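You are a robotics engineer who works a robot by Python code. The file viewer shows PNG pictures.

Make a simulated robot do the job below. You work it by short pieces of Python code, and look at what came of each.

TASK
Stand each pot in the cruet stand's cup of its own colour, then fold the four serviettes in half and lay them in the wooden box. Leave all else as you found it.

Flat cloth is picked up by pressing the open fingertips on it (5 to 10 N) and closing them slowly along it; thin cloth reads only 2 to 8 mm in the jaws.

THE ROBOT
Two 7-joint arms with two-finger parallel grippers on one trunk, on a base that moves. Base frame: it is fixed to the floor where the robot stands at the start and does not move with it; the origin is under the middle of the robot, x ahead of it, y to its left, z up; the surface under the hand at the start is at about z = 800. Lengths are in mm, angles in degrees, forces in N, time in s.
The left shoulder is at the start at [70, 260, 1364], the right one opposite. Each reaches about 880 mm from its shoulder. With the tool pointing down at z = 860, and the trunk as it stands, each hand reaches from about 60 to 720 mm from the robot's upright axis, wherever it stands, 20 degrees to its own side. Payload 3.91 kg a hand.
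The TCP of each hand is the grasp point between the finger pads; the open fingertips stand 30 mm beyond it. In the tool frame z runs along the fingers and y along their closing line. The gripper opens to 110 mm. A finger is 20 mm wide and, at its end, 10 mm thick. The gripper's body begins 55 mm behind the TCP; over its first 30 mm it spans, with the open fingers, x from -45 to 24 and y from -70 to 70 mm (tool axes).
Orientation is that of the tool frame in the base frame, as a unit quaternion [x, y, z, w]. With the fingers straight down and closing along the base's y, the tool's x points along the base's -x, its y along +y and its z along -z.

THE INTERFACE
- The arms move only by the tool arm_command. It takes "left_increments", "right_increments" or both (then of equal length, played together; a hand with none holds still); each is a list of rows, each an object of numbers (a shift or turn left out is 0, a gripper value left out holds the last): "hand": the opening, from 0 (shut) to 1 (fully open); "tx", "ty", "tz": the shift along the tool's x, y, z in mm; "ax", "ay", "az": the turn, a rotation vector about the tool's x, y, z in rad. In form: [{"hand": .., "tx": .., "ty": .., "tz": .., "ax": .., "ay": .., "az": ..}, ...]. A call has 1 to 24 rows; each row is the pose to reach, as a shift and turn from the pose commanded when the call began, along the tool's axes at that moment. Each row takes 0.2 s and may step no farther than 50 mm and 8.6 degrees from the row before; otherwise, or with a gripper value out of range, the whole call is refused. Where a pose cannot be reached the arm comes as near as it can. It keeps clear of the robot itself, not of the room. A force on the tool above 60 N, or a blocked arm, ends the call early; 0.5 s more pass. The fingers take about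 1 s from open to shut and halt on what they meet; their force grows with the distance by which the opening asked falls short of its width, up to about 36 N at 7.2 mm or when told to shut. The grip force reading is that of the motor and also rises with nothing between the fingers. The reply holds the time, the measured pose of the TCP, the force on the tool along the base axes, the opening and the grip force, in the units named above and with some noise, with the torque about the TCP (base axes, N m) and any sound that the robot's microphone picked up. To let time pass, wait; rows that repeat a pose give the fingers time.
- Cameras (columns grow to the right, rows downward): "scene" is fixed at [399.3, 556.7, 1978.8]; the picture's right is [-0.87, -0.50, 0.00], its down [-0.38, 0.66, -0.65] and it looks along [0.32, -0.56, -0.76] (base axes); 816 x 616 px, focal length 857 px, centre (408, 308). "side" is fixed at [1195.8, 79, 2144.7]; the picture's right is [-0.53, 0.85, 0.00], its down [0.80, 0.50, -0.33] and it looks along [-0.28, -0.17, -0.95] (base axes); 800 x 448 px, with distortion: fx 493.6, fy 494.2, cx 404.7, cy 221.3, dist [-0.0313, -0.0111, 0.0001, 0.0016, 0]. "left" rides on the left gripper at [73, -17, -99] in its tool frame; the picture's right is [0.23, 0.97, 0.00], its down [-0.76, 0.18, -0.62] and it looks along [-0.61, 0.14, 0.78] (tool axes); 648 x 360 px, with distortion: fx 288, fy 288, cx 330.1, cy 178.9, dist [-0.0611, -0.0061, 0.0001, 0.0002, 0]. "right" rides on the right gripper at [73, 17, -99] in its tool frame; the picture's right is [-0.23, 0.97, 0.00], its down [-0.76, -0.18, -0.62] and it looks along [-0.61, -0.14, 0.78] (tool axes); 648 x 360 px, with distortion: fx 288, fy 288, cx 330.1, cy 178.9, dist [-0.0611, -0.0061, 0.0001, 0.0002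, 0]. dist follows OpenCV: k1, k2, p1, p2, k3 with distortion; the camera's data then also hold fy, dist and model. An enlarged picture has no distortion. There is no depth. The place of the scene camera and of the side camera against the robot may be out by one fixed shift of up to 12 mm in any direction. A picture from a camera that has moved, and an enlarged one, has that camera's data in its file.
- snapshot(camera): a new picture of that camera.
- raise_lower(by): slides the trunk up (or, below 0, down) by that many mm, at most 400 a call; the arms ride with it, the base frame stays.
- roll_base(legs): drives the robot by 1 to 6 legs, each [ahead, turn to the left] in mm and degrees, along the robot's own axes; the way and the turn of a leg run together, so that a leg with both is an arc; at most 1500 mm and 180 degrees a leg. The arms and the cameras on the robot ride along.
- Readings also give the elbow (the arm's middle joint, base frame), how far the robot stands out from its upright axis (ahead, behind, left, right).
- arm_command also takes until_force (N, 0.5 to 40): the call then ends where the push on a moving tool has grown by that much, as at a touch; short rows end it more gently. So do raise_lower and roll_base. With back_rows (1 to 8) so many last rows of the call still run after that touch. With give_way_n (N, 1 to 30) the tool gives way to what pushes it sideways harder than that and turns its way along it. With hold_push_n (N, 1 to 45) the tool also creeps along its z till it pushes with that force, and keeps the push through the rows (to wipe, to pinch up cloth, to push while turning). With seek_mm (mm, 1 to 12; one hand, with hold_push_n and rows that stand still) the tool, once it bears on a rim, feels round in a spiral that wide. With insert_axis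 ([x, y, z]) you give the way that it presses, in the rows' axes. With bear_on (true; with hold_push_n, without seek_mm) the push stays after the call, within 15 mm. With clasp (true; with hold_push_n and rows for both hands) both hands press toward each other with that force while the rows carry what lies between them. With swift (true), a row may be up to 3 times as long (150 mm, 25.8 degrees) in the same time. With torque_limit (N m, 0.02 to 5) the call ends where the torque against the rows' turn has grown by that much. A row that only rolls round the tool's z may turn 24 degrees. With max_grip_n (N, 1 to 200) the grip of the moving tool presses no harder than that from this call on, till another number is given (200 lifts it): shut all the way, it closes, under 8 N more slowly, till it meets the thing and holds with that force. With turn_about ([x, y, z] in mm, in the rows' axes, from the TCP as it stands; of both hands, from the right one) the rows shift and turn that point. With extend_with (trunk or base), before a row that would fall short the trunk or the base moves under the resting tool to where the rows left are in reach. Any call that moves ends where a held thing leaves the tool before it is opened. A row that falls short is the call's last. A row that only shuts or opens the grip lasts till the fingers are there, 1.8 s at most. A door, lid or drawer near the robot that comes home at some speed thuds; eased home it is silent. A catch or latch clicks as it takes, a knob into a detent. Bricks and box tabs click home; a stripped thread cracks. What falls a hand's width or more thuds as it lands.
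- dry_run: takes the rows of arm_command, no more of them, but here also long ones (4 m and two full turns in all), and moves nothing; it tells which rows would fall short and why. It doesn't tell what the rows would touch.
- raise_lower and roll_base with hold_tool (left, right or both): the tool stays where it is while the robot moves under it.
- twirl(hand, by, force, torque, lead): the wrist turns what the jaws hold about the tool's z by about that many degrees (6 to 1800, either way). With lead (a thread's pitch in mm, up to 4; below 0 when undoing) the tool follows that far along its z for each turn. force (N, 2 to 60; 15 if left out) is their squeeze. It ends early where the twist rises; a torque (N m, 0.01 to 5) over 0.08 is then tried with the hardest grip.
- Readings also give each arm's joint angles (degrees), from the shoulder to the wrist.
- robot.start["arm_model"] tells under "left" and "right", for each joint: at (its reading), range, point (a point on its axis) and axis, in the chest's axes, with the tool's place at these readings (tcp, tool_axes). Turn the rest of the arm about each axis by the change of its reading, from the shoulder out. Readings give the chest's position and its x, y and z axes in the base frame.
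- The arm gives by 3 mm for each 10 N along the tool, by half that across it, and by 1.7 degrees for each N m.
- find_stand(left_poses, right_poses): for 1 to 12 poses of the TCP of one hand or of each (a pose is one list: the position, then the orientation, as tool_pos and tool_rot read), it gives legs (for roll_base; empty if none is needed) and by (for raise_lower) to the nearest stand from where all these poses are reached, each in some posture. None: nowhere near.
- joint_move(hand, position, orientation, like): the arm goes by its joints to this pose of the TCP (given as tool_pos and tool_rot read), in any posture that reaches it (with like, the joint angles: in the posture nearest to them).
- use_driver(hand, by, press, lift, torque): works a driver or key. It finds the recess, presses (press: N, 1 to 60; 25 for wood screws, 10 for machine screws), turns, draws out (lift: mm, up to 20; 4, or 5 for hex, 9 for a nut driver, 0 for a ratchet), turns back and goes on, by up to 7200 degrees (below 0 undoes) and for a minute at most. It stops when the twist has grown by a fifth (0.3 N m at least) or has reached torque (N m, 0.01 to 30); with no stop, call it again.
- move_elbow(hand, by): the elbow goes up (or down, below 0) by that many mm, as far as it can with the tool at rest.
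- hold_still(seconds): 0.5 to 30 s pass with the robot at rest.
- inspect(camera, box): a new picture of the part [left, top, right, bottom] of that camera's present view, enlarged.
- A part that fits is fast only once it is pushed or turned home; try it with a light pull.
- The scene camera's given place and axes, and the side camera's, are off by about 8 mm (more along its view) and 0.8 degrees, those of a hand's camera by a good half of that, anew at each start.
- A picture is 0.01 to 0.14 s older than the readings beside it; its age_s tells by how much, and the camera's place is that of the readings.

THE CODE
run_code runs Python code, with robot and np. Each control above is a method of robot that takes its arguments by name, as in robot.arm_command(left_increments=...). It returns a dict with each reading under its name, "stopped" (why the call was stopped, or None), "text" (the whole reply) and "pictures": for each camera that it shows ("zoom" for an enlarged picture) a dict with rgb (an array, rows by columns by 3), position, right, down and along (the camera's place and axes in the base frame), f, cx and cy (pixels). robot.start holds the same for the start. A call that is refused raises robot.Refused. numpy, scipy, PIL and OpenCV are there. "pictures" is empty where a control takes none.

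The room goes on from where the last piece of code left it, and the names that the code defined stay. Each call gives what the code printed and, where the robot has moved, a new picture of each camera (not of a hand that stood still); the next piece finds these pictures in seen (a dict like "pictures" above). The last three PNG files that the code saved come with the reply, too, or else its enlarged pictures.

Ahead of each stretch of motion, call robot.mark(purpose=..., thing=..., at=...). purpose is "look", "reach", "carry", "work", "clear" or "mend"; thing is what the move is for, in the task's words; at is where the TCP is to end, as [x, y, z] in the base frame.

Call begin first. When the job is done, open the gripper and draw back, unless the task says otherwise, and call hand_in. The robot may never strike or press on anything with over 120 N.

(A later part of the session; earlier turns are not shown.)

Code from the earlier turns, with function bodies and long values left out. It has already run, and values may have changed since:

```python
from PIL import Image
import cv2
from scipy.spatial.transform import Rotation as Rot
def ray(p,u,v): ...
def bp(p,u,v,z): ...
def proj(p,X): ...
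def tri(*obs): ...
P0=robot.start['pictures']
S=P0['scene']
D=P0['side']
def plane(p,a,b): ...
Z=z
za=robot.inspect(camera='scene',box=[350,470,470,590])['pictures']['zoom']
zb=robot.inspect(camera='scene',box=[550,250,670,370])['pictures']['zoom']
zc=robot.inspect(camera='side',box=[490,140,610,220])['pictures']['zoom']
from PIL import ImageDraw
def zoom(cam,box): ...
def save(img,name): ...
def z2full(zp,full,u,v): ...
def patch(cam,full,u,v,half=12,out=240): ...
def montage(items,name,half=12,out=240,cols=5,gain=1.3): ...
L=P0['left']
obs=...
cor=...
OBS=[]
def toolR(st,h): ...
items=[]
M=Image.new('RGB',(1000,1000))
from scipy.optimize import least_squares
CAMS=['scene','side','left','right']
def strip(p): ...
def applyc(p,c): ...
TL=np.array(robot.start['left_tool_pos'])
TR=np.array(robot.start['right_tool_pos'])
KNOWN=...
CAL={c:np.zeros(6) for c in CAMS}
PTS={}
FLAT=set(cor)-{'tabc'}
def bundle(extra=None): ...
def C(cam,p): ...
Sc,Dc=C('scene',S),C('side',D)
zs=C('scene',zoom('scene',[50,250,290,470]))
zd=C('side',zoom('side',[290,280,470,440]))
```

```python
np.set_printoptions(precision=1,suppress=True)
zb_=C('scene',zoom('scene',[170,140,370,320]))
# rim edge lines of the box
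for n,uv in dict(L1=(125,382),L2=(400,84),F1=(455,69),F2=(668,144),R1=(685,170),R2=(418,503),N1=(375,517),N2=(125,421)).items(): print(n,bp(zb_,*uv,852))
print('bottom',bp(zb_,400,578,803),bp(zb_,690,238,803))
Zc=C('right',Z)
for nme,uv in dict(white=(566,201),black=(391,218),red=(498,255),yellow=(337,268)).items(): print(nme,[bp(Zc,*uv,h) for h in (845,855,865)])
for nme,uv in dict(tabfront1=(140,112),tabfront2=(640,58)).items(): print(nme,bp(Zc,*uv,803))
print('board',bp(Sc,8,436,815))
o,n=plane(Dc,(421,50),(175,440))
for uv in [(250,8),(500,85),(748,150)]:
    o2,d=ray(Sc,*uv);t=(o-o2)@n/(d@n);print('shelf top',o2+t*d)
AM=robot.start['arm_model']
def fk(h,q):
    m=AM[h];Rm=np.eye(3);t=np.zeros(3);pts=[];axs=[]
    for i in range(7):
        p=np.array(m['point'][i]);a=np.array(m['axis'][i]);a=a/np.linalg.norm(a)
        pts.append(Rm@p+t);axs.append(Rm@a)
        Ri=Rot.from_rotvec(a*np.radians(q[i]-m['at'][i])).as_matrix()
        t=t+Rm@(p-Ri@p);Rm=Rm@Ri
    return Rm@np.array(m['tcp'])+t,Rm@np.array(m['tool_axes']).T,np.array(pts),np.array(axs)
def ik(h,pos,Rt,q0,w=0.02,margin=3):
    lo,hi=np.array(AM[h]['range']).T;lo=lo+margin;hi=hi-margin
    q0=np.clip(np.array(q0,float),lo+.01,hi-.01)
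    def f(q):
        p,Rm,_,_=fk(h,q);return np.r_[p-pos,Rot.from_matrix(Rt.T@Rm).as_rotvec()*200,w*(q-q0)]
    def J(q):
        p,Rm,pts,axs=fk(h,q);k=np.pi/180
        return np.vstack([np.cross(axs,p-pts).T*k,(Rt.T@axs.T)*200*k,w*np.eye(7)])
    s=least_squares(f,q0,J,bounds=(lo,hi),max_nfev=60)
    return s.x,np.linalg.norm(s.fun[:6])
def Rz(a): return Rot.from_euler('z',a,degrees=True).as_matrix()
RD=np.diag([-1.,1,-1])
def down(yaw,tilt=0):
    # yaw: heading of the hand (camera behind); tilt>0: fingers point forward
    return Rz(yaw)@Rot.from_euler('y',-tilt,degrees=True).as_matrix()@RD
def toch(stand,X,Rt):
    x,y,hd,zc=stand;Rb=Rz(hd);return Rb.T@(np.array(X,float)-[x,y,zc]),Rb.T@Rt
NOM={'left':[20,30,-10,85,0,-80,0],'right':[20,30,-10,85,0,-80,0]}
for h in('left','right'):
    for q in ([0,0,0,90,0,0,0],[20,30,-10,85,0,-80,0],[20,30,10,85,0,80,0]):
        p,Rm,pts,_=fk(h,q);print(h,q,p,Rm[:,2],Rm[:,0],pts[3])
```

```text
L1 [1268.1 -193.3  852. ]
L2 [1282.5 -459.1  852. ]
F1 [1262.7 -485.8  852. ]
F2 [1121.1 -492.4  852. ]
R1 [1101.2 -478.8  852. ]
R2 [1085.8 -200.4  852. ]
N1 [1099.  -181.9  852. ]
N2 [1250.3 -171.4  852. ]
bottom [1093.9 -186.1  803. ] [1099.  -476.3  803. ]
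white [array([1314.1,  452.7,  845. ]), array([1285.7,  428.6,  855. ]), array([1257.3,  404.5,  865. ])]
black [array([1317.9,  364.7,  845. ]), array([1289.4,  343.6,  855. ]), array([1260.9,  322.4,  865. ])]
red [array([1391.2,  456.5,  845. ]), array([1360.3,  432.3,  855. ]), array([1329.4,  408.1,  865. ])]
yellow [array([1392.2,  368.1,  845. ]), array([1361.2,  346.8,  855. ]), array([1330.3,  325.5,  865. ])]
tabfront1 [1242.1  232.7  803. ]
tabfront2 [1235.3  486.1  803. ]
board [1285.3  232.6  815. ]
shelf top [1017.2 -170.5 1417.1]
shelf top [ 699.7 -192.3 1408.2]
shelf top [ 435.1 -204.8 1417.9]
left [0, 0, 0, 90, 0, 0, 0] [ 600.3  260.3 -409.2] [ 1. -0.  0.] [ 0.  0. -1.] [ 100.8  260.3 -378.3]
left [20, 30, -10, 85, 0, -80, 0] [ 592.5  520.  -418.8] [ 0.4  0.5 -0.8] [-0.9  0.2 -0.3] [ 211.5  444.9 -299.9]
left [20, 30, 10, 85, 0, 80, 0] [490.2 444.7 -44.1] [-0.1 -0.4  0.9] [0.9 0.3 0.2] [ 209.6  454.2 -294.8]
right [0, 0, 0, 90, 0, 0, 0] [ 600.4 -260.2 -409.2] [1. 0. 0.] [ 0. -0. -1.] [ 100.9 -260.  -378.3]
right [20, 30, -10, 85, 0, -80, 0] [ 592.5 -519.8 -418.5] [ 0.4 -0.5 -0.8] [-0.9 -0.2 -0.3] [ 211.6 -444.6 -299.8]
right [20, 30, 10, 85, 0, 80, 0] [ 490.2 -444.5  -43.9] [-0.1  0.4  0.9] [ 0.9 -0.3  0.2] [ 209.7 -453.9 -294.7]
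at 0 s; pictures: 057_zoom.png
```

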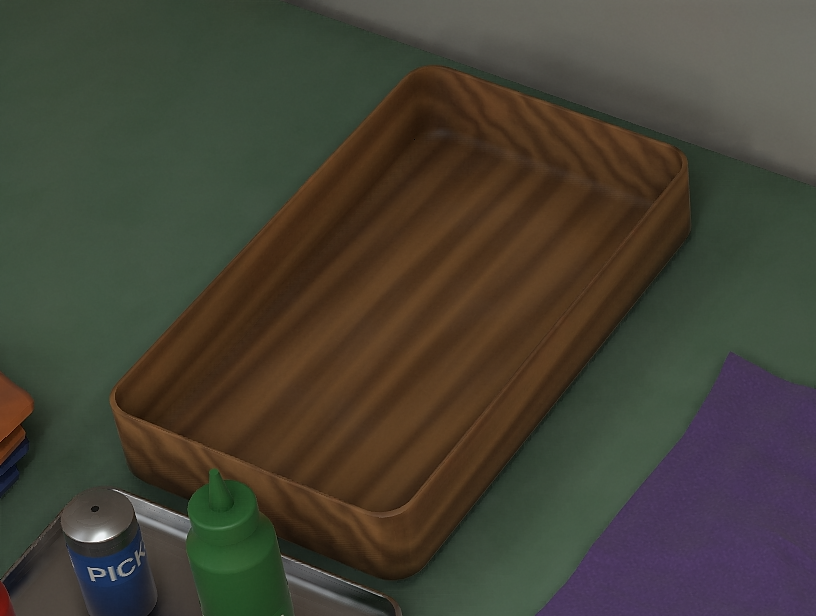

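```python
zr=C('side',zoom('side',[440,0,660,170]))
for zt in(100,150,200,250,300): print(zt,bp(zr,318,281,zt),bp(zr,432,340,zt),bp(zr,218,320,zt),bp(zr,330,225,zt))
stand=(930,325,-45,1364)
def ev(h,stand,X,Rt,q0=None,lab=''):
    p,Rm=toch(stand,X,Rt);q,e=ik(h,p,Rm,NOM[h] if q0 is None else q0)
    el=Rz(stand[2])@fk(h,q)[2][3]+[stand[0],stand[1],stand[3]]
    print(lab,h,np.array(X),'err %.1f'%e,q,'elbow',el);return q
for lab,X,yaw in(('yel',(1111,88,915),-45),('green',(1122,-105,915),-45),('green up',(1122,-105,1010),-45),('red up',(1200,0,1020),-30),('cupW',(1325,470,890),0),('cupW up',(1325,470,1010),0),('cupR',(1410,470,1010),0),('cupB',(1325,290,890),0),('cupG',(1410,290,1010),0)):
    ev('left',stand,X,down(yaw),lab=lab)
q=ev('right',(0,0,0,1364),(340,-340,1010),down(0),lab='tuck')
r=robot.inspect(camera='side',box=[500,0,800,168])
```

```text
100 [-172.9 -117.8  100. ] [-173.5  113.1  100. ] [  -5.2 -233.9  100. ] [-290.8 -154.2  100. ]
150 [-139.4 -112.9  150. ] [-140.   112.2  150. ] [  24.1 -226.2  150. ] [-254.4 -148.5  150. ]
200 [-106.  -108.1  200. ] [-106.5  111.4  200. ] [  53.5 -218.6  200. ] [-218.1 -142.8  200. ]
250 [ -72.5 -103.3  250. ] [-73.1 110.6 250. ] [  82.9 -210.9  250. ] [-181.7 -137.   250. ]
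300 [-39.  -98.4 300. ] [-39.6 109.7 300. ] [ 112.2 -203.2  300. ] [-145.3 -131.3  300. ]
yel left [1111   88  915] err 14.7 [   3.8   -5.1  -52.9  109.1    0.1 -112.    53. ] elbow [1153.4  387.7  991.4]
green left [1122 -105  915] err 37.7 [ 22.9 -20.  -52.9  75.6  11.4 -99.3  44.4] elbow [1163.1  244.1 1051.6]
green up left [1122 -105 1010] err 40.8 [  31.2  -20.   -60.7   83.9   35.5 -112.    29.7] elbow [1189.9  214.3 1075.7]
red up left [1200    0 1020] err 57.6 [  15.9  -13.1  -38.6  104.8    0.  -112.    55.4] elbow [1176.3  298.8 1020.5]
cupW left [1325  470  890] err 0.0 [ -30.8   -0.1   18.5  135.1   31.2 -108.1   -1.1] elbow [1050.9  585.3 1023.9]
cupW up left [1325  470 1010] err 82.2 [ -28.    45.4  -22.8  141.    81.  -112.     9.8] elbow [1274.8  717.5 1108.5]
cupR left [1410  470 1010] err 56.0 [ -24.1   51.7  -20.3  141.    81.  -112.    11.1] elbow [1317.3  716.5 1130.6]
cupB left [1325  290  890] err 1.6 [ -14.5    1.9   -3.1  126.9    2.6 -112.    46.1] elbow [1125.1  513.   990.1]
cupG left [1410  290 1010] err 57.3 [  30.5   52.   -82.   141.    81.  -112.    48. ] elbow [1455.7  562.2 1144.6]
tuck right [ 340 -340 1010] err 54.6 [  21.6   54.3  -72.8  141.    81.  -112.    -3. ] elbow [ 168.6 -550.  1139.9]
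at 0 s; pictures: 058_zoom.png, 059_zoom.png
```

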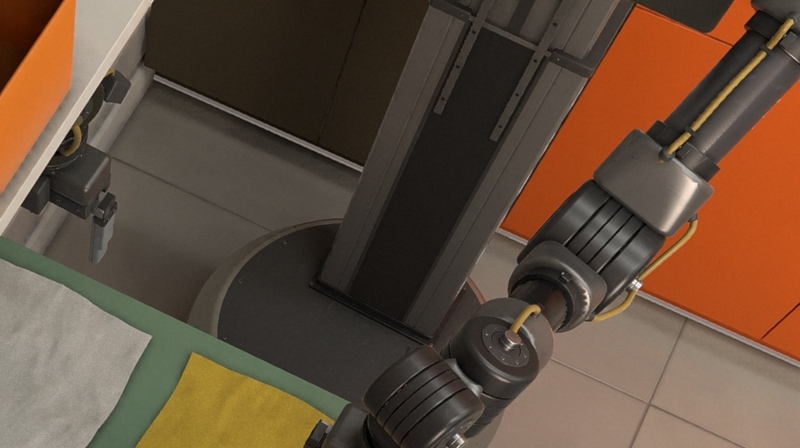

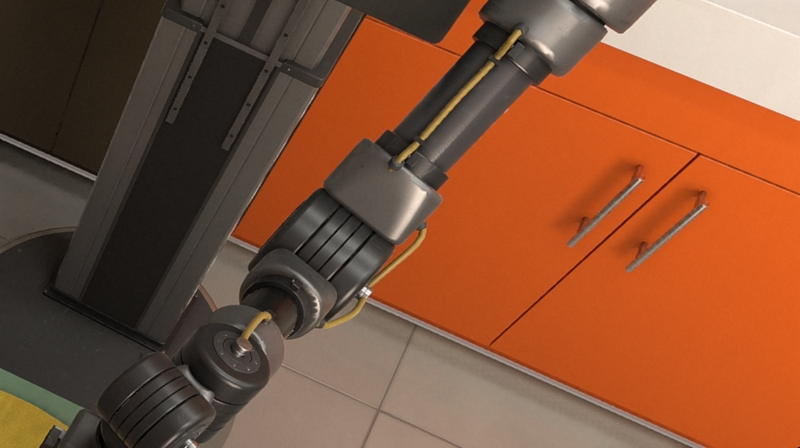

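```python
def rotv(a,th):
    K=np.array([[0,-a[2],a[1]],[a[2],0,-a[0]],[-a[1],a[0],0]]);return np.eye(3)+np.sin(th)*K+(1-np.cos(th))*K@K
_AM={h:(np.array(AM[h]['point']),np.array(AM[h]['axis'])/np.linalg.norm(AM[h]['axis'],axis=1)[:,None],np.array(AM[h]['at']),np.array(AM[h]['tcp']),np.array(AM[h]['tool_axes']).T) for h in('left','right')}
def fk(h,q):
    P_,A_,at,tcp,ta=_AM[h];Rm=np.eye(3);t=np.zeros(3);pts=np.zeros((7,3));axs=np.zeros((7,3))
    for i in range(7):
        pts[i]=Rm@P_[i]+t;axs[i]=Rm@A_[i];Ri=rotv(A_[i],(q[i]-at[i])*0.0174532925)
        t=t+Rm@(P_[i]-Ri@P_[i]);Rm=Rm@Ri
    return Rm@tcp+t,Rm@ta,pts,axs
def ik(h,pos,Rt,q0,it=40):
    lo,hi=np.array(AM[h]['range']).T;q=np.clip(np.array(q0,float),lo+1,hi-1);k=np.pi/180
    for i in range(it):
        p,Rm,pts,axs=fk(h,q);E=Rt@Rm.T
        e=np.r_[pos-p,200*0.5*np.array([E[2,1]-E[1,2],E[0,2]-E[2,0],E[1,0]-E[0,1]])]
        J=np.vstack([np.cross(axs,p-pts).T*k,axs.T*200*k])
        Ji=J.T@np.linalg.inv(J@J.T+0.05*np.eye(6))
        g=(np.exp(-(q-lo)/10)-np.exp(-(hi-q)/10))*12*(i<it-8)
        dq=Ji@e+(np.eye(7)-Ji@J)@g
        m=np.abs(dq).max()
        if m>15:dq*=15/m
        q=np.clip(q+dq,lo,hi)
    return q,np.linalg.norm(e)
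def marg(h,q):
    lo,hi=np.array(AM[h]['range']).T;return np.minimum(q-lo,hi-q).min()
def ev(h,stand,X,Rt,q0=None,lab='',pr=True):
    p,Rm=toch(stand,X,Rt);q,e=ik(h,p,Rm,NOM[h] if q0 is None else q0)
    el=Rz(stand[2])@fk(h,q)[2][3]+[stand[0],stand[1],stand[3]]
    if pr:print(lab,h,np.array(X),'err %.0f marg %.0f'%(e,marg(h,q)),q.round(),'elbow',el.round())
    return q,(marg(h,q) if e<2 else -e),el
# map of margins in the robot frame, right arm
for tilt,z in((25,1010),(35,1010),(25,890),(0,833),(0,970)):
    print('tilt',tilt,'z',z)
    for x in range(800,250,-100):
        print(x,[int(ev('right',(0,0,0,1364),(x,y,z),down(np.degrees(np.arctan2(y+260,x-70)),tilt),pr=False)[1]) for y in range(300,-700,-100)])
```

```text
tilt 25 z 1010
800 [-262, -159, -67, -26, 8, 20, 26, 18, -20, -52]
700 [-247, -150, 2, 8, 14, 19, 25, 27, 32, 41]
600 [-233, -47, 2, 9, 16, 15, 14, 16, 19, 25]
500 [-155, -38, 6, 12, 9, 8, 7, 9, 11, 16]
400 [-130, 0, 11, 7, 5, 4, 4, 5, 6, 10]
300 [-94, 4, 7, 5, -11, -50, -55, -23, 5, 6]
tilt 35 z 1010
800 [-240, -142, -48, -4, 15, 21, 26, 32, 16, -31]
700 [-227, -131, 6, 12, 16, 20, 25, 30, 36, 43]
600 [-162, 2, 7, 11, 16, 20, 24, 26, 29, 34]
500 [-72, 2, 8, 15, 21, 19, 19, 20, 22, 26]
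400 [-57, 4, 13, 17, 8, 4, 3, 7, 15, 21]
300 [-36, 7, 17, 5, -23, -62, -66, -34, 3, 15]
tilt 25 z 890
800 [-278, -178, -93, -63, -39, -26, -25, -34, -57, -85]
700 [-249, -157, -49, 10, 17, 21, 26, 31, 38, -13]
600 [-297, -96, 8, 14, 18, 21, 25, 28, 34, 41]
500 [-175, 3, 11, 17, 20, 22, 23, 24, 28, 35]
400 [-82, 6, 15, 22, 25, 22, 22, 21, 22, 29]
300 [-35, 10, 20, 24, 15, 11, 11, 14, 18, 22]
tilt 0 z 833
800 [-336, -227, -167, -135, -112, -100, -99, -109, -129, -160]
700 [-295, -208, -111, -61, -38, -25, -24, -33, -56, -90]
600 [-291, -180, -99, 5, 13, 19, 25, 28, 33, -24]
500 [-354, -204, 1, 10, 16, 15, 15, 17, 20, 28]
400 [-301, -86, 6, 15, 12, 12, 12, 12, 14, 18]
300 [-224, -20, 11, 12, 12, 13, 13, 12, 12, 14]
tilt 0 z 970
800 [-318, -217, -130, -91, -71, -58, -57, -67, -88, -119]
700 [-290, -181, -88, -17, 11, 18, 19, 24, -12, -47]
600 [-335, -221, -49, 5, 4, 1, 1, 3, 8, 18]
500 [-301, -144, 0, -8, -28, -38, -39, -31, -12, 3]
400 [-248, -84, -15, -44, -62, -69, -70, -64, -48, -21]
300 [-205, -36, -41, -67, -78, -78, -76, -78, -70, -47]
at 0 s; pictures: none, as the robot has not moved
```

```python
POT={'red':(1199.8,-4.2,956.6),'yellow':(1110.8,87.7,950),'green':(1122,-104.9,948.7),'blue':(1206.7,-101,877.2),'white':(1115.8,-8.5,883),'black':(1192.9,94.1,883)}
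zs=C('scene',zoom('scene',[80,265,260,440]))
def prof(p,c,u,v):
    o,d=ray(p,u,v);t=(np.array(c[:2])-o[:2])@d[:2]/(d[:2]@d[:2]);X=o+t*d;return np.linalg.norm(X[:2]-c[:2]),X[2]
def circ(p,c,r,z,d,col=(0,255,255),sc=1):
    d.line([tuple(proj(p,[c[0]+r*np.cos(a),c[1]+r*np.sin(a),z])*sc) for a in np.linspace(0,2*np.pi,40)],fill=col)
im=Image.fromarray(zs['rgb']).resize((1632,1232),Image.LANCZOS);d=ImageDraw.Draw(im)
for n,c in POT.items():
    if c[2]>900:
        r=25 if n=='red' else 23
        for rr,z in((r,806),(r,905),(17,c[2]-22)): circ(zs,c,rr,z,d,sc=2)
    else:
        for rr,z in((20,806),(20,c[2]-10)): circ(zs,c,rr,z,d,sc=2)
im.crop((200,0,1450,1232)).save('o.png')
for stand in((700,450,0,1364),(720,430,8,1364)):
  print(stand)
  for lab,X,yaw in(('yel',(1111,88,905),-20),('yel up',(1111,88,1010),-20),('green',(1122,-105,905),-25),('green up',(1122,-105,1010),-25),('blue',(1207,-101,880),-25),('cupW',(1325,470,890),10),('cupW up',(1325,470,1000),10),('cupR',(1410,470,1000),10),('cupR',(1410,470,915),10),('cupB',(1325,290,890),0),('cupG',(1410,290,1000),0)):
    ev('right',stand,X,down(yaw,28),lab=lab)
```

```text
(700, 450, 0, 1364)
yel right [1111   88  905] err 0 marg 23 [-11.   6.   6. 121.  11. -84.   5.] elbow [731. 150. 989.]
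yel up right [1111   88 1010] err 0 marg 9 [  -3.   12.    4.  135.   12. -106.    9.] elbow [778. 107. 994.]
green right [1122 -105  905] err 0 marg 19 [ 15.  -4.  61. 104. -19. -85. -18.] elbow [ 885.  188. 1002.]
green up right [1122 -105 1010] err 0 marg 11 [  17.    2.   50.  117.    2. -104.  -28.] elbow [ 899.  152. 1009.]
blue right [1207 -101  880] err 0 marg 30 [ 14.   7.  41.  88. -15. -76.  -2.] elbow [ 884.  125. 1008.]
cupW right [1325  470  890] err 0 marg 15 [ 33.  -8. -39.  64.  -1. -70.  32.] elbow [ 991.  265. 1065.]
cupW up right [1325  470 1000] err 0 marg 13 [ 35. -10. -35.  79.   4. -88.  24.] elbow [1002.  274. 1076.]
cupR right [1410  470 1000] err 0 marg 9 [ 48. -14. -28.  53.  -7. -75.  28.] elbow [1058.  294. 1140.]
cupR right [1410  470  915] err 0 marg 9 [ 49. -14. -33.  35.  -8. -58.  34.] elbow [1061.  299. 1147.]
cupB right [1325  290  890] err 0 marg 24 [ 23.   1. -20.  81.   3. -75.  18.] elbow [ 942.  192. 1026.]
cupG right [1410  290 1000] err 0 marg 20 [ 39.  -3. -14.  72.   2. -83.  13.] elbow [1029.  217. 1088.]
(720, 430, 8, 1364)
yel right [1111   88  905] err 0 marg 16 [-21.   5.   9. 128.  21. -82.   2.] elbow [ 729.  128. 1001.]
yel up right [1111   88 1010] err 0 marg 0 [ -15.   16.    7.  144.   16. -105.   14.] elbow [ 776.   67. 1006.]
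green right [1122 -105  905] err 0 marg 15 [ 21.  -8.  83. 112. -18. -89. -34.] elbow [ 959.  223. 1011.]
green up right [1122 -105 1010] err 0 marg 7 [  13.    1.   61.  125.   10. -108.  -39.] elbow [927. 159. 999.]
blue right [1207 -101  880] err 0 marg 25 [ 11.   2.  59.  98. -20. -79.  -7.] elbow [918. 158. 997.]
cupW right [1325  470  890] err 0 marg 21 [ 27.  -2. -38.  76.   7. -76.  30.] elbow [1011.  242. 1039.]
cupW up right [1325  470 1000] err 0 marg 20 [ 31.  -3. -37.  90.   9. -94.  26.] elbow [1035.  248. 1055.]
cupR right [1410  470 1000] err 0 marg 16 [ 40.  -7. -27.  70.   4. -84.  22.] elbow [1075.  281. 1095.]
cupR right [1410  470  915] err 0 marg 16 [ 38.  -7. -29.  58.   0. -70.  28.] elbow [1067.  277. 1087.]
cupB right [1325  290  890] err 0 marg 29 [ 15.   6. -18.  92.   8. -79.  19.] elbow [ 955.  167. 1008.]
cupG right [1410  290 1000] err 0 marg 25 [ 31.   3. -12.  87.   6. -90.  12.] elbow [1046.  199. 1056.]
at 0 s; pictures: o.png
```

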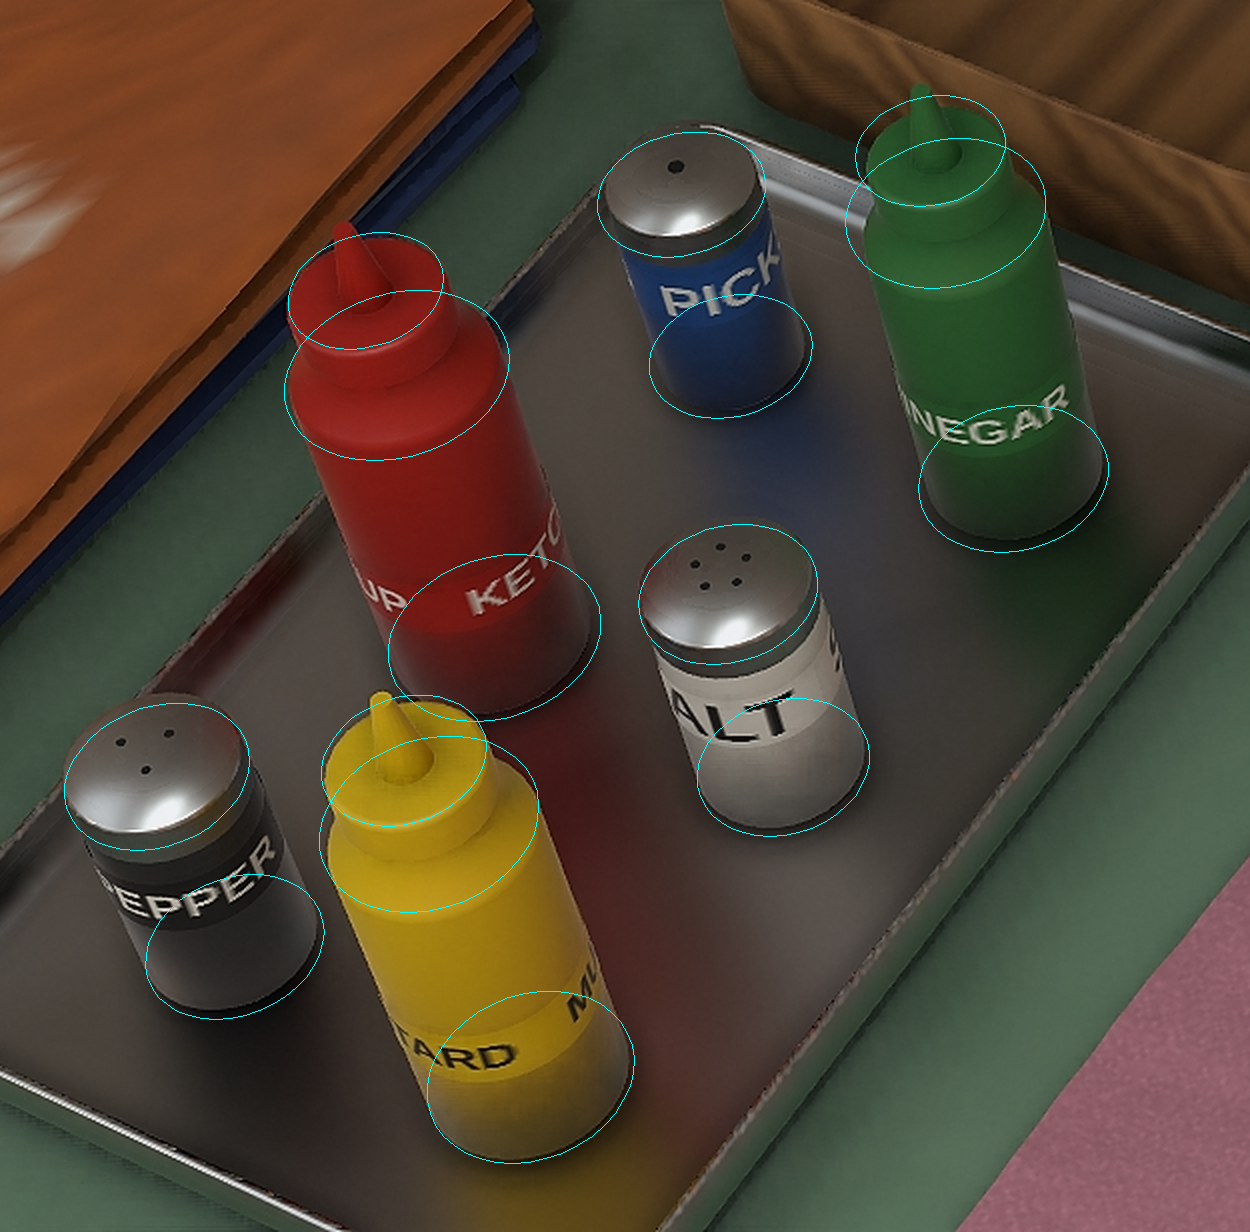

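```python
from scipy.spatial.transform import Slerp
from scipy.interpolate import PchipInterpolator
ST=dict(robot.start);CMD={}
def meas(h): return np.array(ST[h+'_tool_pos'],float),toolR(ST,h)
def sync(*hs):
    for h in hs or('left','right'): CMD[h]=meas(h)
sync()
def upd(r,pr=True):
    ST.update({k:v for k,v in r.items() if k not in('pictures',)})
    if pr:
        print('t',r.get('t'),'stopped',r['stopped'],'base',r.get('robot x, y, heading'))
        for h in('left','right'):
            if h+'_tool_pos' in r: print(' ',h,r[h+'_tool_pos'],'F',r[h+'_contact_force'],'gap',r[h+'_finger_gap'],'grip',r[h+'_grasp_force'],'q',np.round(r[h+'_joint angles']).astype(int).tolist(),'elb',r[h+'_elbow'])
        ex=[l for l in r['text'].split('\n') if not any(l.startswith(k) for k in('t:','left_','right_','trunk travel','robot x','stands out','chest'))]
        if ex: print('  ',' | '.join(ex))
    return r
def dense(h,wps,blend=25):
    # wps: (pos,R or None,opening mm or None); corners are rounded
    p,Rm=CMD[h];g=GAP[h];Ps=[p];Rs=[Rm];Gs=[g]
    for w in wps:
        Ps.append(np.array(w[0],float));Rs.append(Rs[-1] if len(w)<2 or w[1] is None else w[1]);Gs.append(Gs[-1] if len(w)<3 or w[2] is None else w[2])
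    Ps=np.array(Ps);rs=Rot.from_matrix(np.array(Rs))
    seg=np.maximum(np.maximum(np.linalg.norm(np.diff(Ps,axis=0),axis=1),np.degrees((rs[:-1].inv()*rs[1:]).magnitude())*5.8),1e-3)
    return Ps,rs,np.array(Gs,float),seg
def sample(Ps,rs,Gs,seg,n,blend,e0,e1):
    s=np.r_[0,np.cumsum(seg)];Ltot=s[-1]
    i=np.arange(n)+.5;v=np.minimum(1,np.minimum((i+.5)/(e0+1),(n-i+.5)/(e1+1)));u=np.cumsum(v)/v.sum()*Ltot
    sl=Slerp(s,rs);out=[]
    for x in u:
        x=min(x,Ltot);b=min(blend,x,Ltot-x);xs=np.linspace(x-b,x+b,9)
        out.append((np.array([np.interp(xs,s,Ps[:,k]).mean() for k in range(3)]),sl(x).as_matrix(),np.interp(x,s,Gs)))
    return out
def torows(h,poses):
    p0,R0=CMD[h];rows=[]
    for p,Rm,g in poses:
        t=R0.T@(p-p0);a=Rot.from_matrix(R0.T@Rm).as_rotvec()
        row=dict(tx=t[0],ty=t[1],tz=t[2],ax=a[0],ay=a[1],az=a[2])
        if g is not None and (abs(g-GAP[h])>1e-6 or any('hand' in r for r in rows)): row['hand']=min(1,max(0,g/110))
        rows.append({k:float(v) for k,v in row.items()})
    return rows
GAP={'left':110,'right':110}
def plan(step=45,blend=25,e0=1,e1=2,**hw):
    dn={h:dense(h,w) for h,w in hw.items()}
    if len(dn)==2 and len(dn['left'][3])==len(dn['right'][3]):
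        sg=np.maximum(dn['left'][3],dn['right'][3]);dn={h:d[:3]+(sg,) for h,d in dn.items()}
    Lm=max(d[3].sum() for d in dn.values());n=max(1,int(np.ceil(Lm/step+(e0+e1)/2)))
    return {h:sample(*d,n,blend,e0,e1) for h,d in dn.items()}
def dry(pl):
    r=robot.dry_run(**{h+'_increments':torows(h,p[:: max(1,int(np.ceil(len(p)/23)))]+[p[-1]]) for h,p in pl.items()});print(r['text'])
def run(pl,pr=True,**kw):
    n=len(next(iter(pl.values())))
    for a in range(0,n,24):
        part={h:p[a:a+24] for h,p in pl.items()}
        r=robot.arm_command(**{h+'_increments':torows(h,p) for h,p in part.items()},**kw)
        upd(r,pr and(a+24>=n or bool(r['stopped'])))
        for h,p in part.items():
            if r['stopped'] or 'hold_push_n' in kw or ('until_force' in kw and np.linalg.norm(meas(h)[0]-p[-1][0])>3): CMD[h]=(meas(h)[0],p[-1][1] if np.degrees(Rot.from_matrix(p[-1][1].T@meas(h)[1]).magnitude())<1.5 else meas(h)[1])
            else: CMD[h]=(p[-1][0],p[-1][1])
            if p[-1][2] is not None: GAP[h]=p[-1][2]
        if r['stopped']: break
    return r
def L3(x): return [float(v) for v in x]
stand=(700,465,0,1364)
qR,_,_=ev('right',stand,(1085,97,1020),down(-20,28),lab='pre')
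for yaw,X in((-80,(1270,700,1030)),(-70,(1230,690,1030))):
    Rt=down(yaw,28);qL,_,_=ev('left',stand,X,Rt,q0=ST['left_joint angles'],lab='obs')
    cam=dict(strip(L));R0=toolR(robot.start,'left');T0=np.array(robot.start['left_tool_pos']);A=Rt@R0.T
    cam['position']=np.array(X)+A@(L['position']-T0)
    for k in('right','down','along'):cam[k]=A@L[k]
    print([proj(cam,(x,y,855)).round() for x in(1325,1410) for y in(290,380,470)])
pl=plan(left=[((570,235,1030),down(-80,28))]);dry(pl)
```

```text
pre right [1085   97 1020] err 0 marg 4 [  -6.   12.    6.  140.   14. -108.    7.] elbow [760. 121. 994.]
obs left [1270  700 1030] err 50 marg 0 [  35.  -14.   28.   95.    2. -115.  -98.] elbow [1006.  646. 1078.]
[array([289., 175.]), array([302., 156.]), array([320., 130.]), array([329., 185.]), array([347., 169.]), array([372., 147.])]
obs left [1230  690 1030] err 54 marg 0 [  27.  -14.   20.  107.   11. -115.  -92.] elbow [ 963.  644. 1048.]
[array([274., 171.]), array([293., 154.]), array([319., 131.]), array([312., 184.]), array([335., 170.]), array([366., 152.])]
left hand would fall short: row 1, 2, 3, 4, 5, 6, 7, 8, 9, 10, 11, 12, 13, 14 (row 1: the arm would meet the robot's body; short by 6.0 mm and 4.0 degrees; another posture of the arm reaches the last pose; with extend_with the robot looks for a place from which the rows are in reach)
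at 0 s; pictures: scene, side
```

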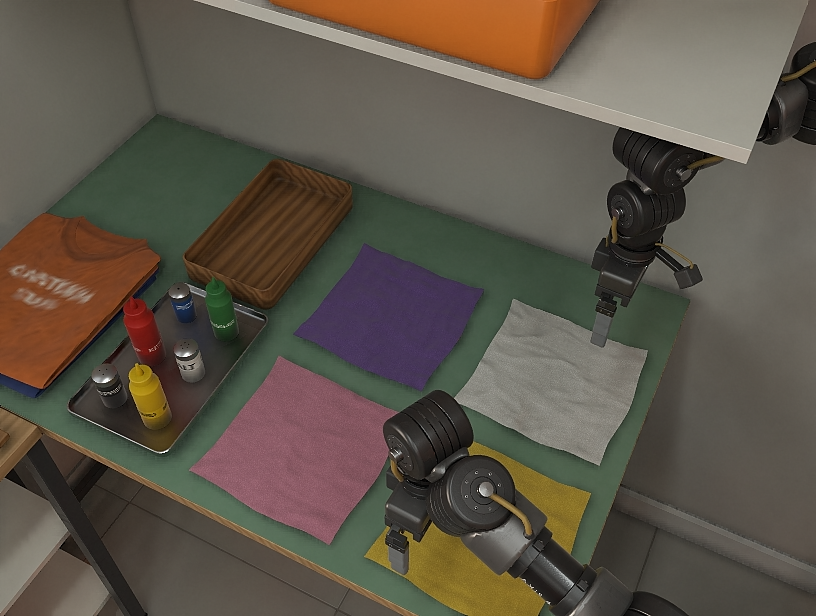

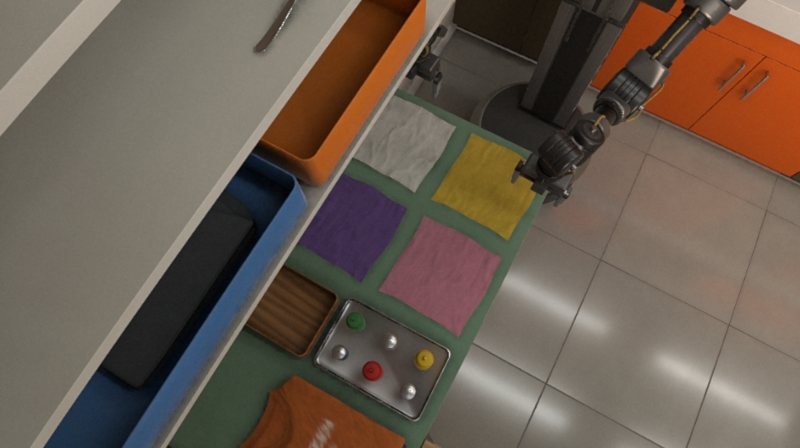

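```python
def camat(h,X,Rt):
    p=C(h,P0[h]);cam=dict(strip(p));R0=toolR(robot.start,h);T0=np.array(robot.start[h+'_tool_pos']);A=Rt@R0.T
    cam['position']=np.array(X)+A@(p['position']-T0)
    for k in('right','down','along'):cam[k]=A@p[k]
    return cam
for yaw,tl,X in((-50,40,(1250,700,1020)),(-55,42,(1280,720,1020)),(-60,45,(1300,720,1020)),(-45,40,(1230,660,1020))):
    Rt=down(yaw,tl);qL,_,_=ev('left',stand,X,Rt,q0=ST['left_joint angles'],lab='obs')
    cam=camat('left',X,Rt)
    print([proj(cam,(x,y,855)).round() for x in(1325,1410) for y in(290,380,470)])
    Xr=np.array(X)-[700,465,0]
    dry(plan(left=[((Xr+CMD['left'][0])/2+[15,10,0],down(yaw*.25,tl*.6)),(Xr,Rt)]))
```

```text
obs left [1250  700 1020] err 0 marg 1 [  25.  -17.   24.  108.   32. -114.  -97.] elbow [ 951.  625. 1046.]
[array([185., 100.]), array([211.,  87.]), array([246.,  69.]), array([230., 120.]), array([258., 111.]), array([295.,  99.])]
left hand would fall short: row 5 (row 5: the arm would meet the robot's body; short by 10.0 mm and 5.0 degrees; another posture of the arm reaches the last pose; with extend_with the robot looks for a place from which the rows are in reach)
obs left [1280  720 1020] err 0 marg 1 [  35.  -21.   42.  100.   12. -114.  -97.] elbow [ 997.  611. 1082.]
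[array([187.,  95.]), array([207.,  81.]), array([234.,  61.]), array([232., 113.]), array([256., 103.]), array([288.,  90.])]
left hand would fall short: row 5 (row 5: the arm would meet the robot's body; short by 5.0 mm and 3.0 degrees; another posture of the arm reaches the last pose; with extend_with the robot looks for a place from which the rows are in reach)
obs left [1300  720 1020] err 0 marg 1 [  43.  -22.   55.   93.   -2. -114.  -96.] elbow [1027.  608. 1110.]
[array([199.,  86.]), array([215.,  70.]), array([238.,  48.]), array([245., 103.]), array([266.,  92.]), array([295.,  76.])]
left hand would fall short: row 6 (row 6: the arm would meet the robot's body; short by 9.0 mm and 7.0 degrees; another posture of the arm reaches the last pose; with extend_with the robot looks for a place from which the rows are in reach)
obs left [1230  660 1020] err 0 marg 5 [  18.  -14.    7.  114.   46. -110.  -93.] elbow [ 913.  637. 1024.]
[array([186.,  92.]), array([219.,  79.]), array([263.,  63.]), array([231., 115.]), array([265., 106.]), array([308.,  96.])]
left hand would fall short: row 5, 7 (row 5: the arm would meet the robot's body; short by 12.0 mm and 7.0 degrees; another posture of the arm reaches the last pose; with extend_with the robot looks for a place from which the rows are in reach)
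at 0 s; pictures: scene, side
```

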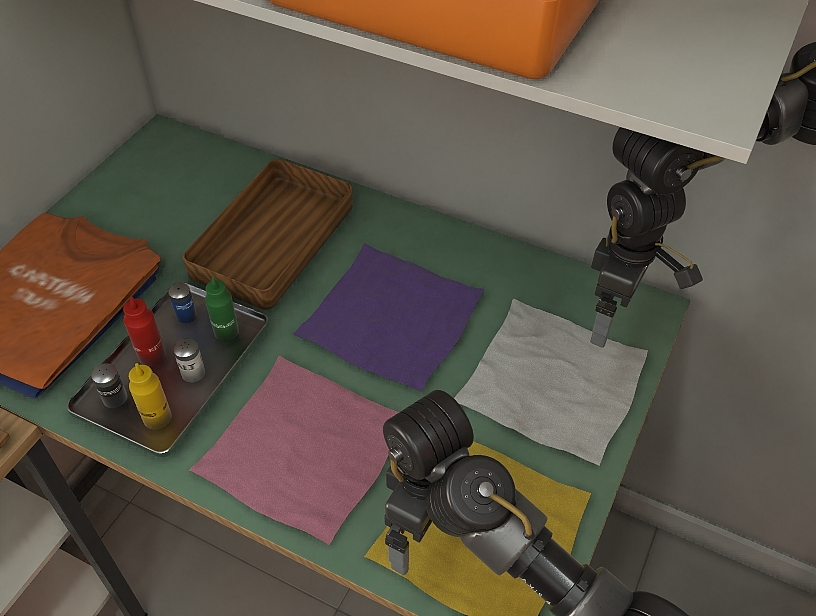

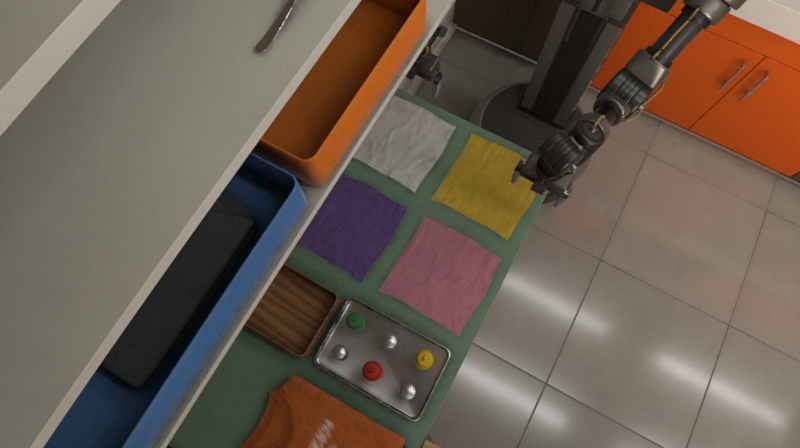

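```python
for yaw,tl,X in((-38,44,(1235,670,1012)),(-45,44,(1245,680,1012))):
    Rt=down(yaw,tl);qL,_,_=ev('left',stand,X,Rt,q0=ST['left_joint angles'],lab='obs')
    cam=camat('left',X,Rt)
    print([proj(cam,(x,y,855)).round() for x in(1325,1410) for y in(290,380,470)])
    Xr=np.array(X)-[700,465,0]
    pl=plan(left=[((600,170,1005),down(0,30)),(Xr,Rt)]);dry(pl)
```

```text
obs left [1235  670 1012] err 0 marg 7 [  18.  -16.   10.  114.   58. -105. -101.] elbow [ 910.  623. 1027.]
[array([147.,  66.]), array([184.,  56.]), array([232.,  43.]), array([196.,  92.]), array([233.,  86.]), array([279.,  79.])]
left hand would fall short: row 7 (row 7: the arm would meet the robot's body; short by 11.0 mm and 6.0 degrees; another posture of the arm reaches the last pose; with extend_with the robot looks for a place from which the rows are in reach)
obs left [1245  680 1012] err 0 marg 5 [  22.  -18.   19.  110.   48. -110. -105.] elbow [ 932.  616. 1039.]
[array([171.,  78.]), array([202.,  66.]), array([243.,  50.]), array([218., 100.]), array([251.,  93.]), array([292.,  83.])]
left hand would fall short: row 7 (row 7: the arm would meet the robot's body; short by 9.0 mm and 6.0 degrees; another posture of the arm reaches the last pose; with extend_with the robot looks for a place from which the rows are in reach)
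at 0 s; pictures: scene, side
```

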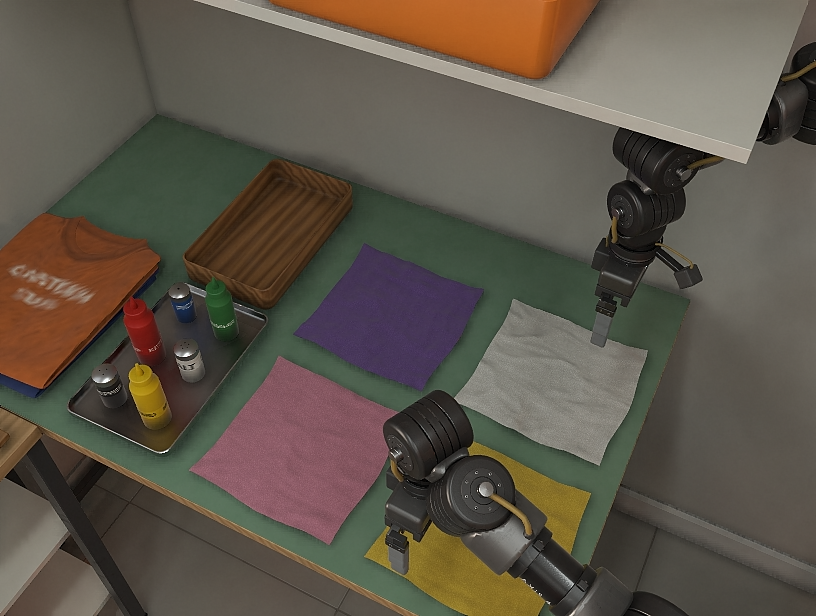

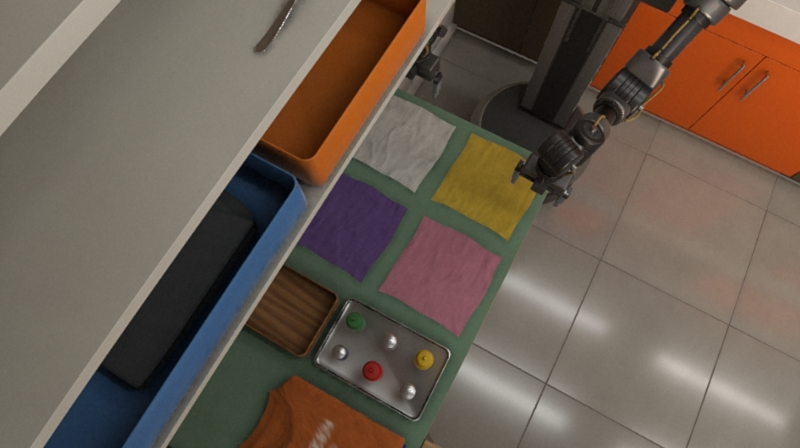

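```python
XR=np.array([1100,92,1012.]);qR,_,_=ev('right',stand,XR,down(-20,28),lab='pre')
q0=np.array(ST['right_joint angles'])
for s_ in np.linspace(0,1,9):
    p,Rm,pts,_=fk('right',q0+(qR-q0)*s_);o=np.array([0,0,1364])
    print(round(s_,2),'elb',pts[3]+o,'j5',pts[4]+o,'tcp',p+o,'cam',p+o+Rm@[73,17,-99])
```

```text
pre right [1100.   92. 1012.] err 0 marg 7 [  -5.   11.    7.  137.   13. -106.    5.] elbow [770. 128. 992.]
0.0 elb [ 382.6 -473.5 1338.5] j5 [ 533.9 -297.  1310.8] tcp [ 529.4 -294.3 1043.5] cam [ 456.3 -277.2 1142.5]
0.12 elb [ 385.1 -454.3 1281. ] j5 [ 513.6 -258.6 1281.4] tcp [ 552.9 -177.9 1032. ] cam [ 458.8 -210.9 1106. ]
0.25 elb [ 374.8 -435.7 1222. ] j5 [ 489.3 -234.7 1257.9] tcp [ 566.9  -86.3 1058.8] cam [ 464.3 -147.1 1093.3]
0.38 elb [ 351.5 -417.7 1164.5] j5 [ 463.4 -225.6 1237.7] tcp [ 581.2  -45.  1106. ] cam [ 473.1 -106.  1103. ]
0.5 elb [ 315.5 -400.5 1111.1] j5 [ 436.  -230.4 1217.6] tcp [ 596.2  -63.  1145.3] cam [ 481.8 -103.7 1119.6]
0.62 elb [ 267.6 -384.  1064.8] j5 [ 405.3 -246.8 1195.3] tcp [ 599.5 -130.1 1152.8] cam [ 479.  -140.8 1124.6]
0.75 elb [ 209.4 -368.  1028. ] j5 [ 367.9 -271.5 1170.6] tcp [ 572.8 -221.8 1122.1] cam [ 450.7 -202.  1110.5]
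0.88 elb [ 142.7 -352.2 1003.1] j5 [ 320.8 -300.4 1145.9] tcp [ 504.9 -309.8 1066.9] cam [ 390.  -266.7 1085.4]
1.0 elb [  70.2 -336.5  992.2] j5 [ 262.4 -329.4 1125.7] tcp [ 400. -373. 1012.] cam [ 301.6 -319.1 1065.1]
at 0 s; pictures: none, as the robot has not moved
```

```python
def quat(Rm): return L3(Rot.from_matrix(Rm).as_quat())
XL=np.array([1240,675,1012.]);RL=down(-40,44);qL,_,_=ev('left',stand,XL,RL,q0=ST['left_joint angles'],lab='obs')
robot.mark(purpose='clear',thing="cruet stand (left hand out of the right hand's way)",at=L3(XL-[700,465,0]))
upd(robot.joint_move(hand='left',position=L3(XL-[700,465,0]),orientation=quat(RL),like=L3(qL)))
robot.mark(purpose='reach',thing='yellow pot',at=L3(XR))
upd(robot.joint_move(hand='right',position=L3(XR-[700,465,0]),orientation=quat(down(-20,28)),like=L3(qR)))
sync();print(ST['stands out'],ST['chest position'])
```

```text
obs left [1240.  675. 1012.] err 0 marg 6 [  19.  -17.   13.  112.   55. -106. -103.] elbow [ 919.  621. 1031.]
Traceback (most recent call last):
  File "code16", line 5, in <module>
    upd(robot.joint_move(hand='left',position=L3(XL-[700,465,0]),orientation=quat(RL),like=L3(qL)))
        ~~~~~~~~~~~~~~~~^^^^^^^^^^^^^^^^^^^^^^^^^^^^^^^^^^^^^^^^^^^^^^^^^^^^^^^^^^^^^^^^^^^^^^^^^^
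Refused: it found no way there; nothing moved
at 0 s; pictures: scene, side
```

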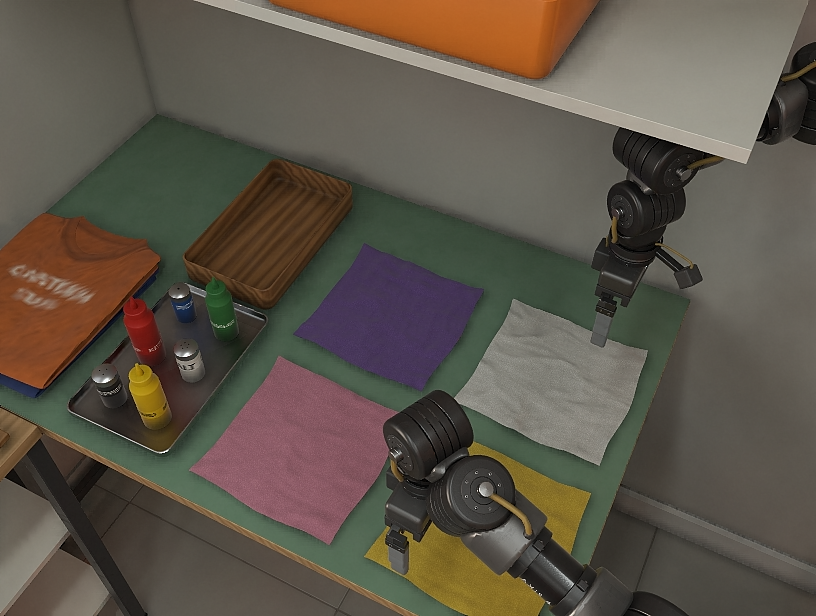

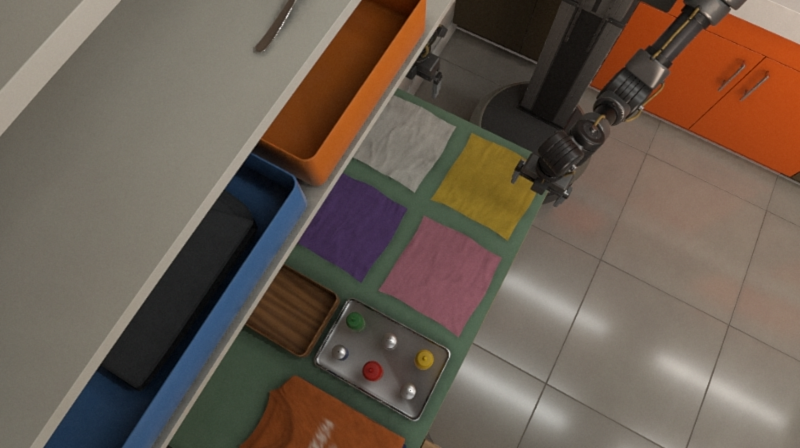

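```python
def dryt(pl):
    r=robot.dry_run(**{h+'_increments':torows(h,p[:: max(1,int(np.ceil(len(p)/23)))]+[p[-1]]) for h,p in pl.items()});return r['text']
for mid,tm,end,yaw,tl in(((620,190,1005),42,(570,230,1012),-42,48),((630,220,1005),40,(590,260,1012),-48,45),((620,190,995),45,(560,230,1000),-35,50)):
    pl=plan(left=[(mid,down(0,tm)),(end,down(yaw,tl))]);print(dryt(pl))
    cam=camat('left',np.array(end)+[700,465,0],down(yaw,tl))
    print([proj(cam,(x,y,855)).round() for x in(1325,1410) for y in(290,380,470)])
```

```text
every row is in reach
[array([136.,  49.]), array([166.,  36.]), array([206.,  19.]), array([189.,  73.]), array([221.,  66.]), array([264.,  57.])]
left hand would fall short: row 9 (row 9: the arm would meet the robot's body; short by 9.0 mm and 8.0 degrees; another posture of the arm reaches the last pose; with extend_with the robot looks for a place from which the rows are in reach)
[array([146.,  72.]), array([168.,  58.]), array([198.,  40.]), array([196.,  93.]), array([222.,  85.]), array([257.,  73.])]
every row is in reach
[array([103.,  35.]), array([138.,  25.]), array([185.,  13.]), array([159.,  62.]), array([196.,  58.]), array([243.,  52.])]
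at 0 s; pictures: scene, side
```

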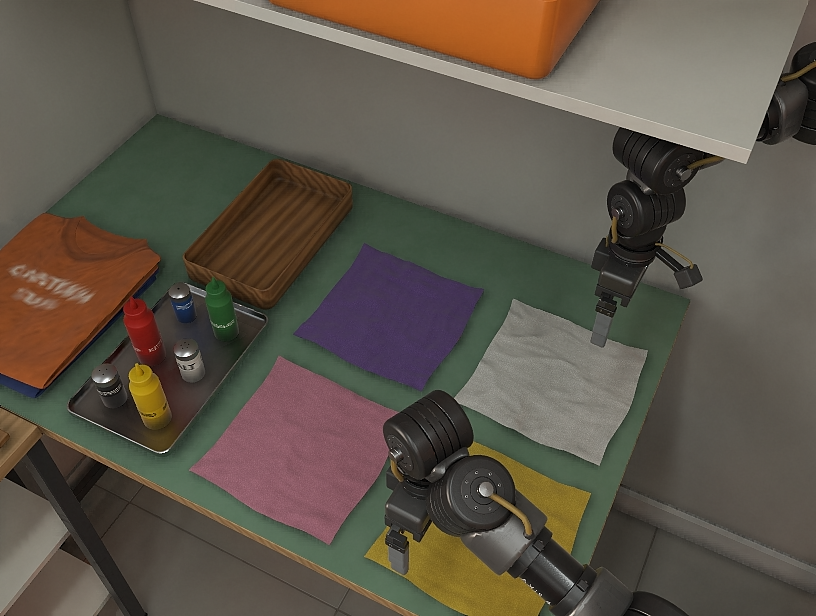

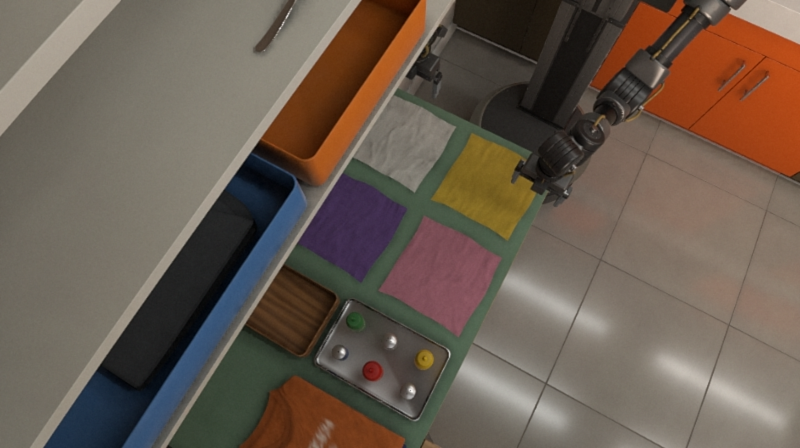

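```python
pl=plan(left=[((620,190,1005),down(0,42)),((568,230,1012),down(-43,46))]);t_=dryt(pl);print(t_)
if 'every' not in t_: pl=plan(left=[((620,190,1005),down(0,42)),((570,230,1012),down(-42,48))])
run(pl)
robot.mark(purpose='reach',thing='yellow pot',at=L3(XR))
upd(robot.joint_move(hand='right',position=L3(XR-[700,465,0]),orientation=quat(down(-20,28)),like=L3(qR)))
sync();print(ST['stands out'],ST['chest position'])
```

```text
left hand would fall short: row 9 (row 9: the arm would meet the robot's body; short by 11.0 mm and 7.0 degrees; another posture of the arm reaches the last pose; with extend_with the robot looks for a place from which the rows are in reach)
t 3.7 stopped None base [-1.7, -1.2, -0.0]
  left [569.5, 229.3, 1012.4] F [-0.2, 0.1, 0.2] gap 110.1 grip 0.0 q [23, 24, -3, 102, -78, -37, 56] elb [234.0, 415.0, 1059.0]
  right [529.8, -295.3, 1041.8] F [0.3, 0.0, 0.1] gap 110.1 grip 0.1 q [86, 39, -94, 96, -84, -4, 146] elb [383.0, -474.0, 1337.9]
   left joints allow a turn about the tool's z of: [240.0, -110.0]
Traceback (most recent call last):
  File "code18", line 6, in <module>
    upd(robot.joint_move(hand='right',position=L3(XR-[700,465,0]),orientation=quat(down(-20,28)),like=L3(qR)))
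        ~~~~~~~~~~~~~~~~^^^^^^^^^^^^^^^^^^^^^^^^^^^^^^^^^^^^^^^^^^^^^^^^^^^^^^^^^^^^^^^^^^^^^^^^^^^^^^^^^^^^^
Refused: it found no way there; nothing moved
at 4 s; pictures: scene, left, side
```

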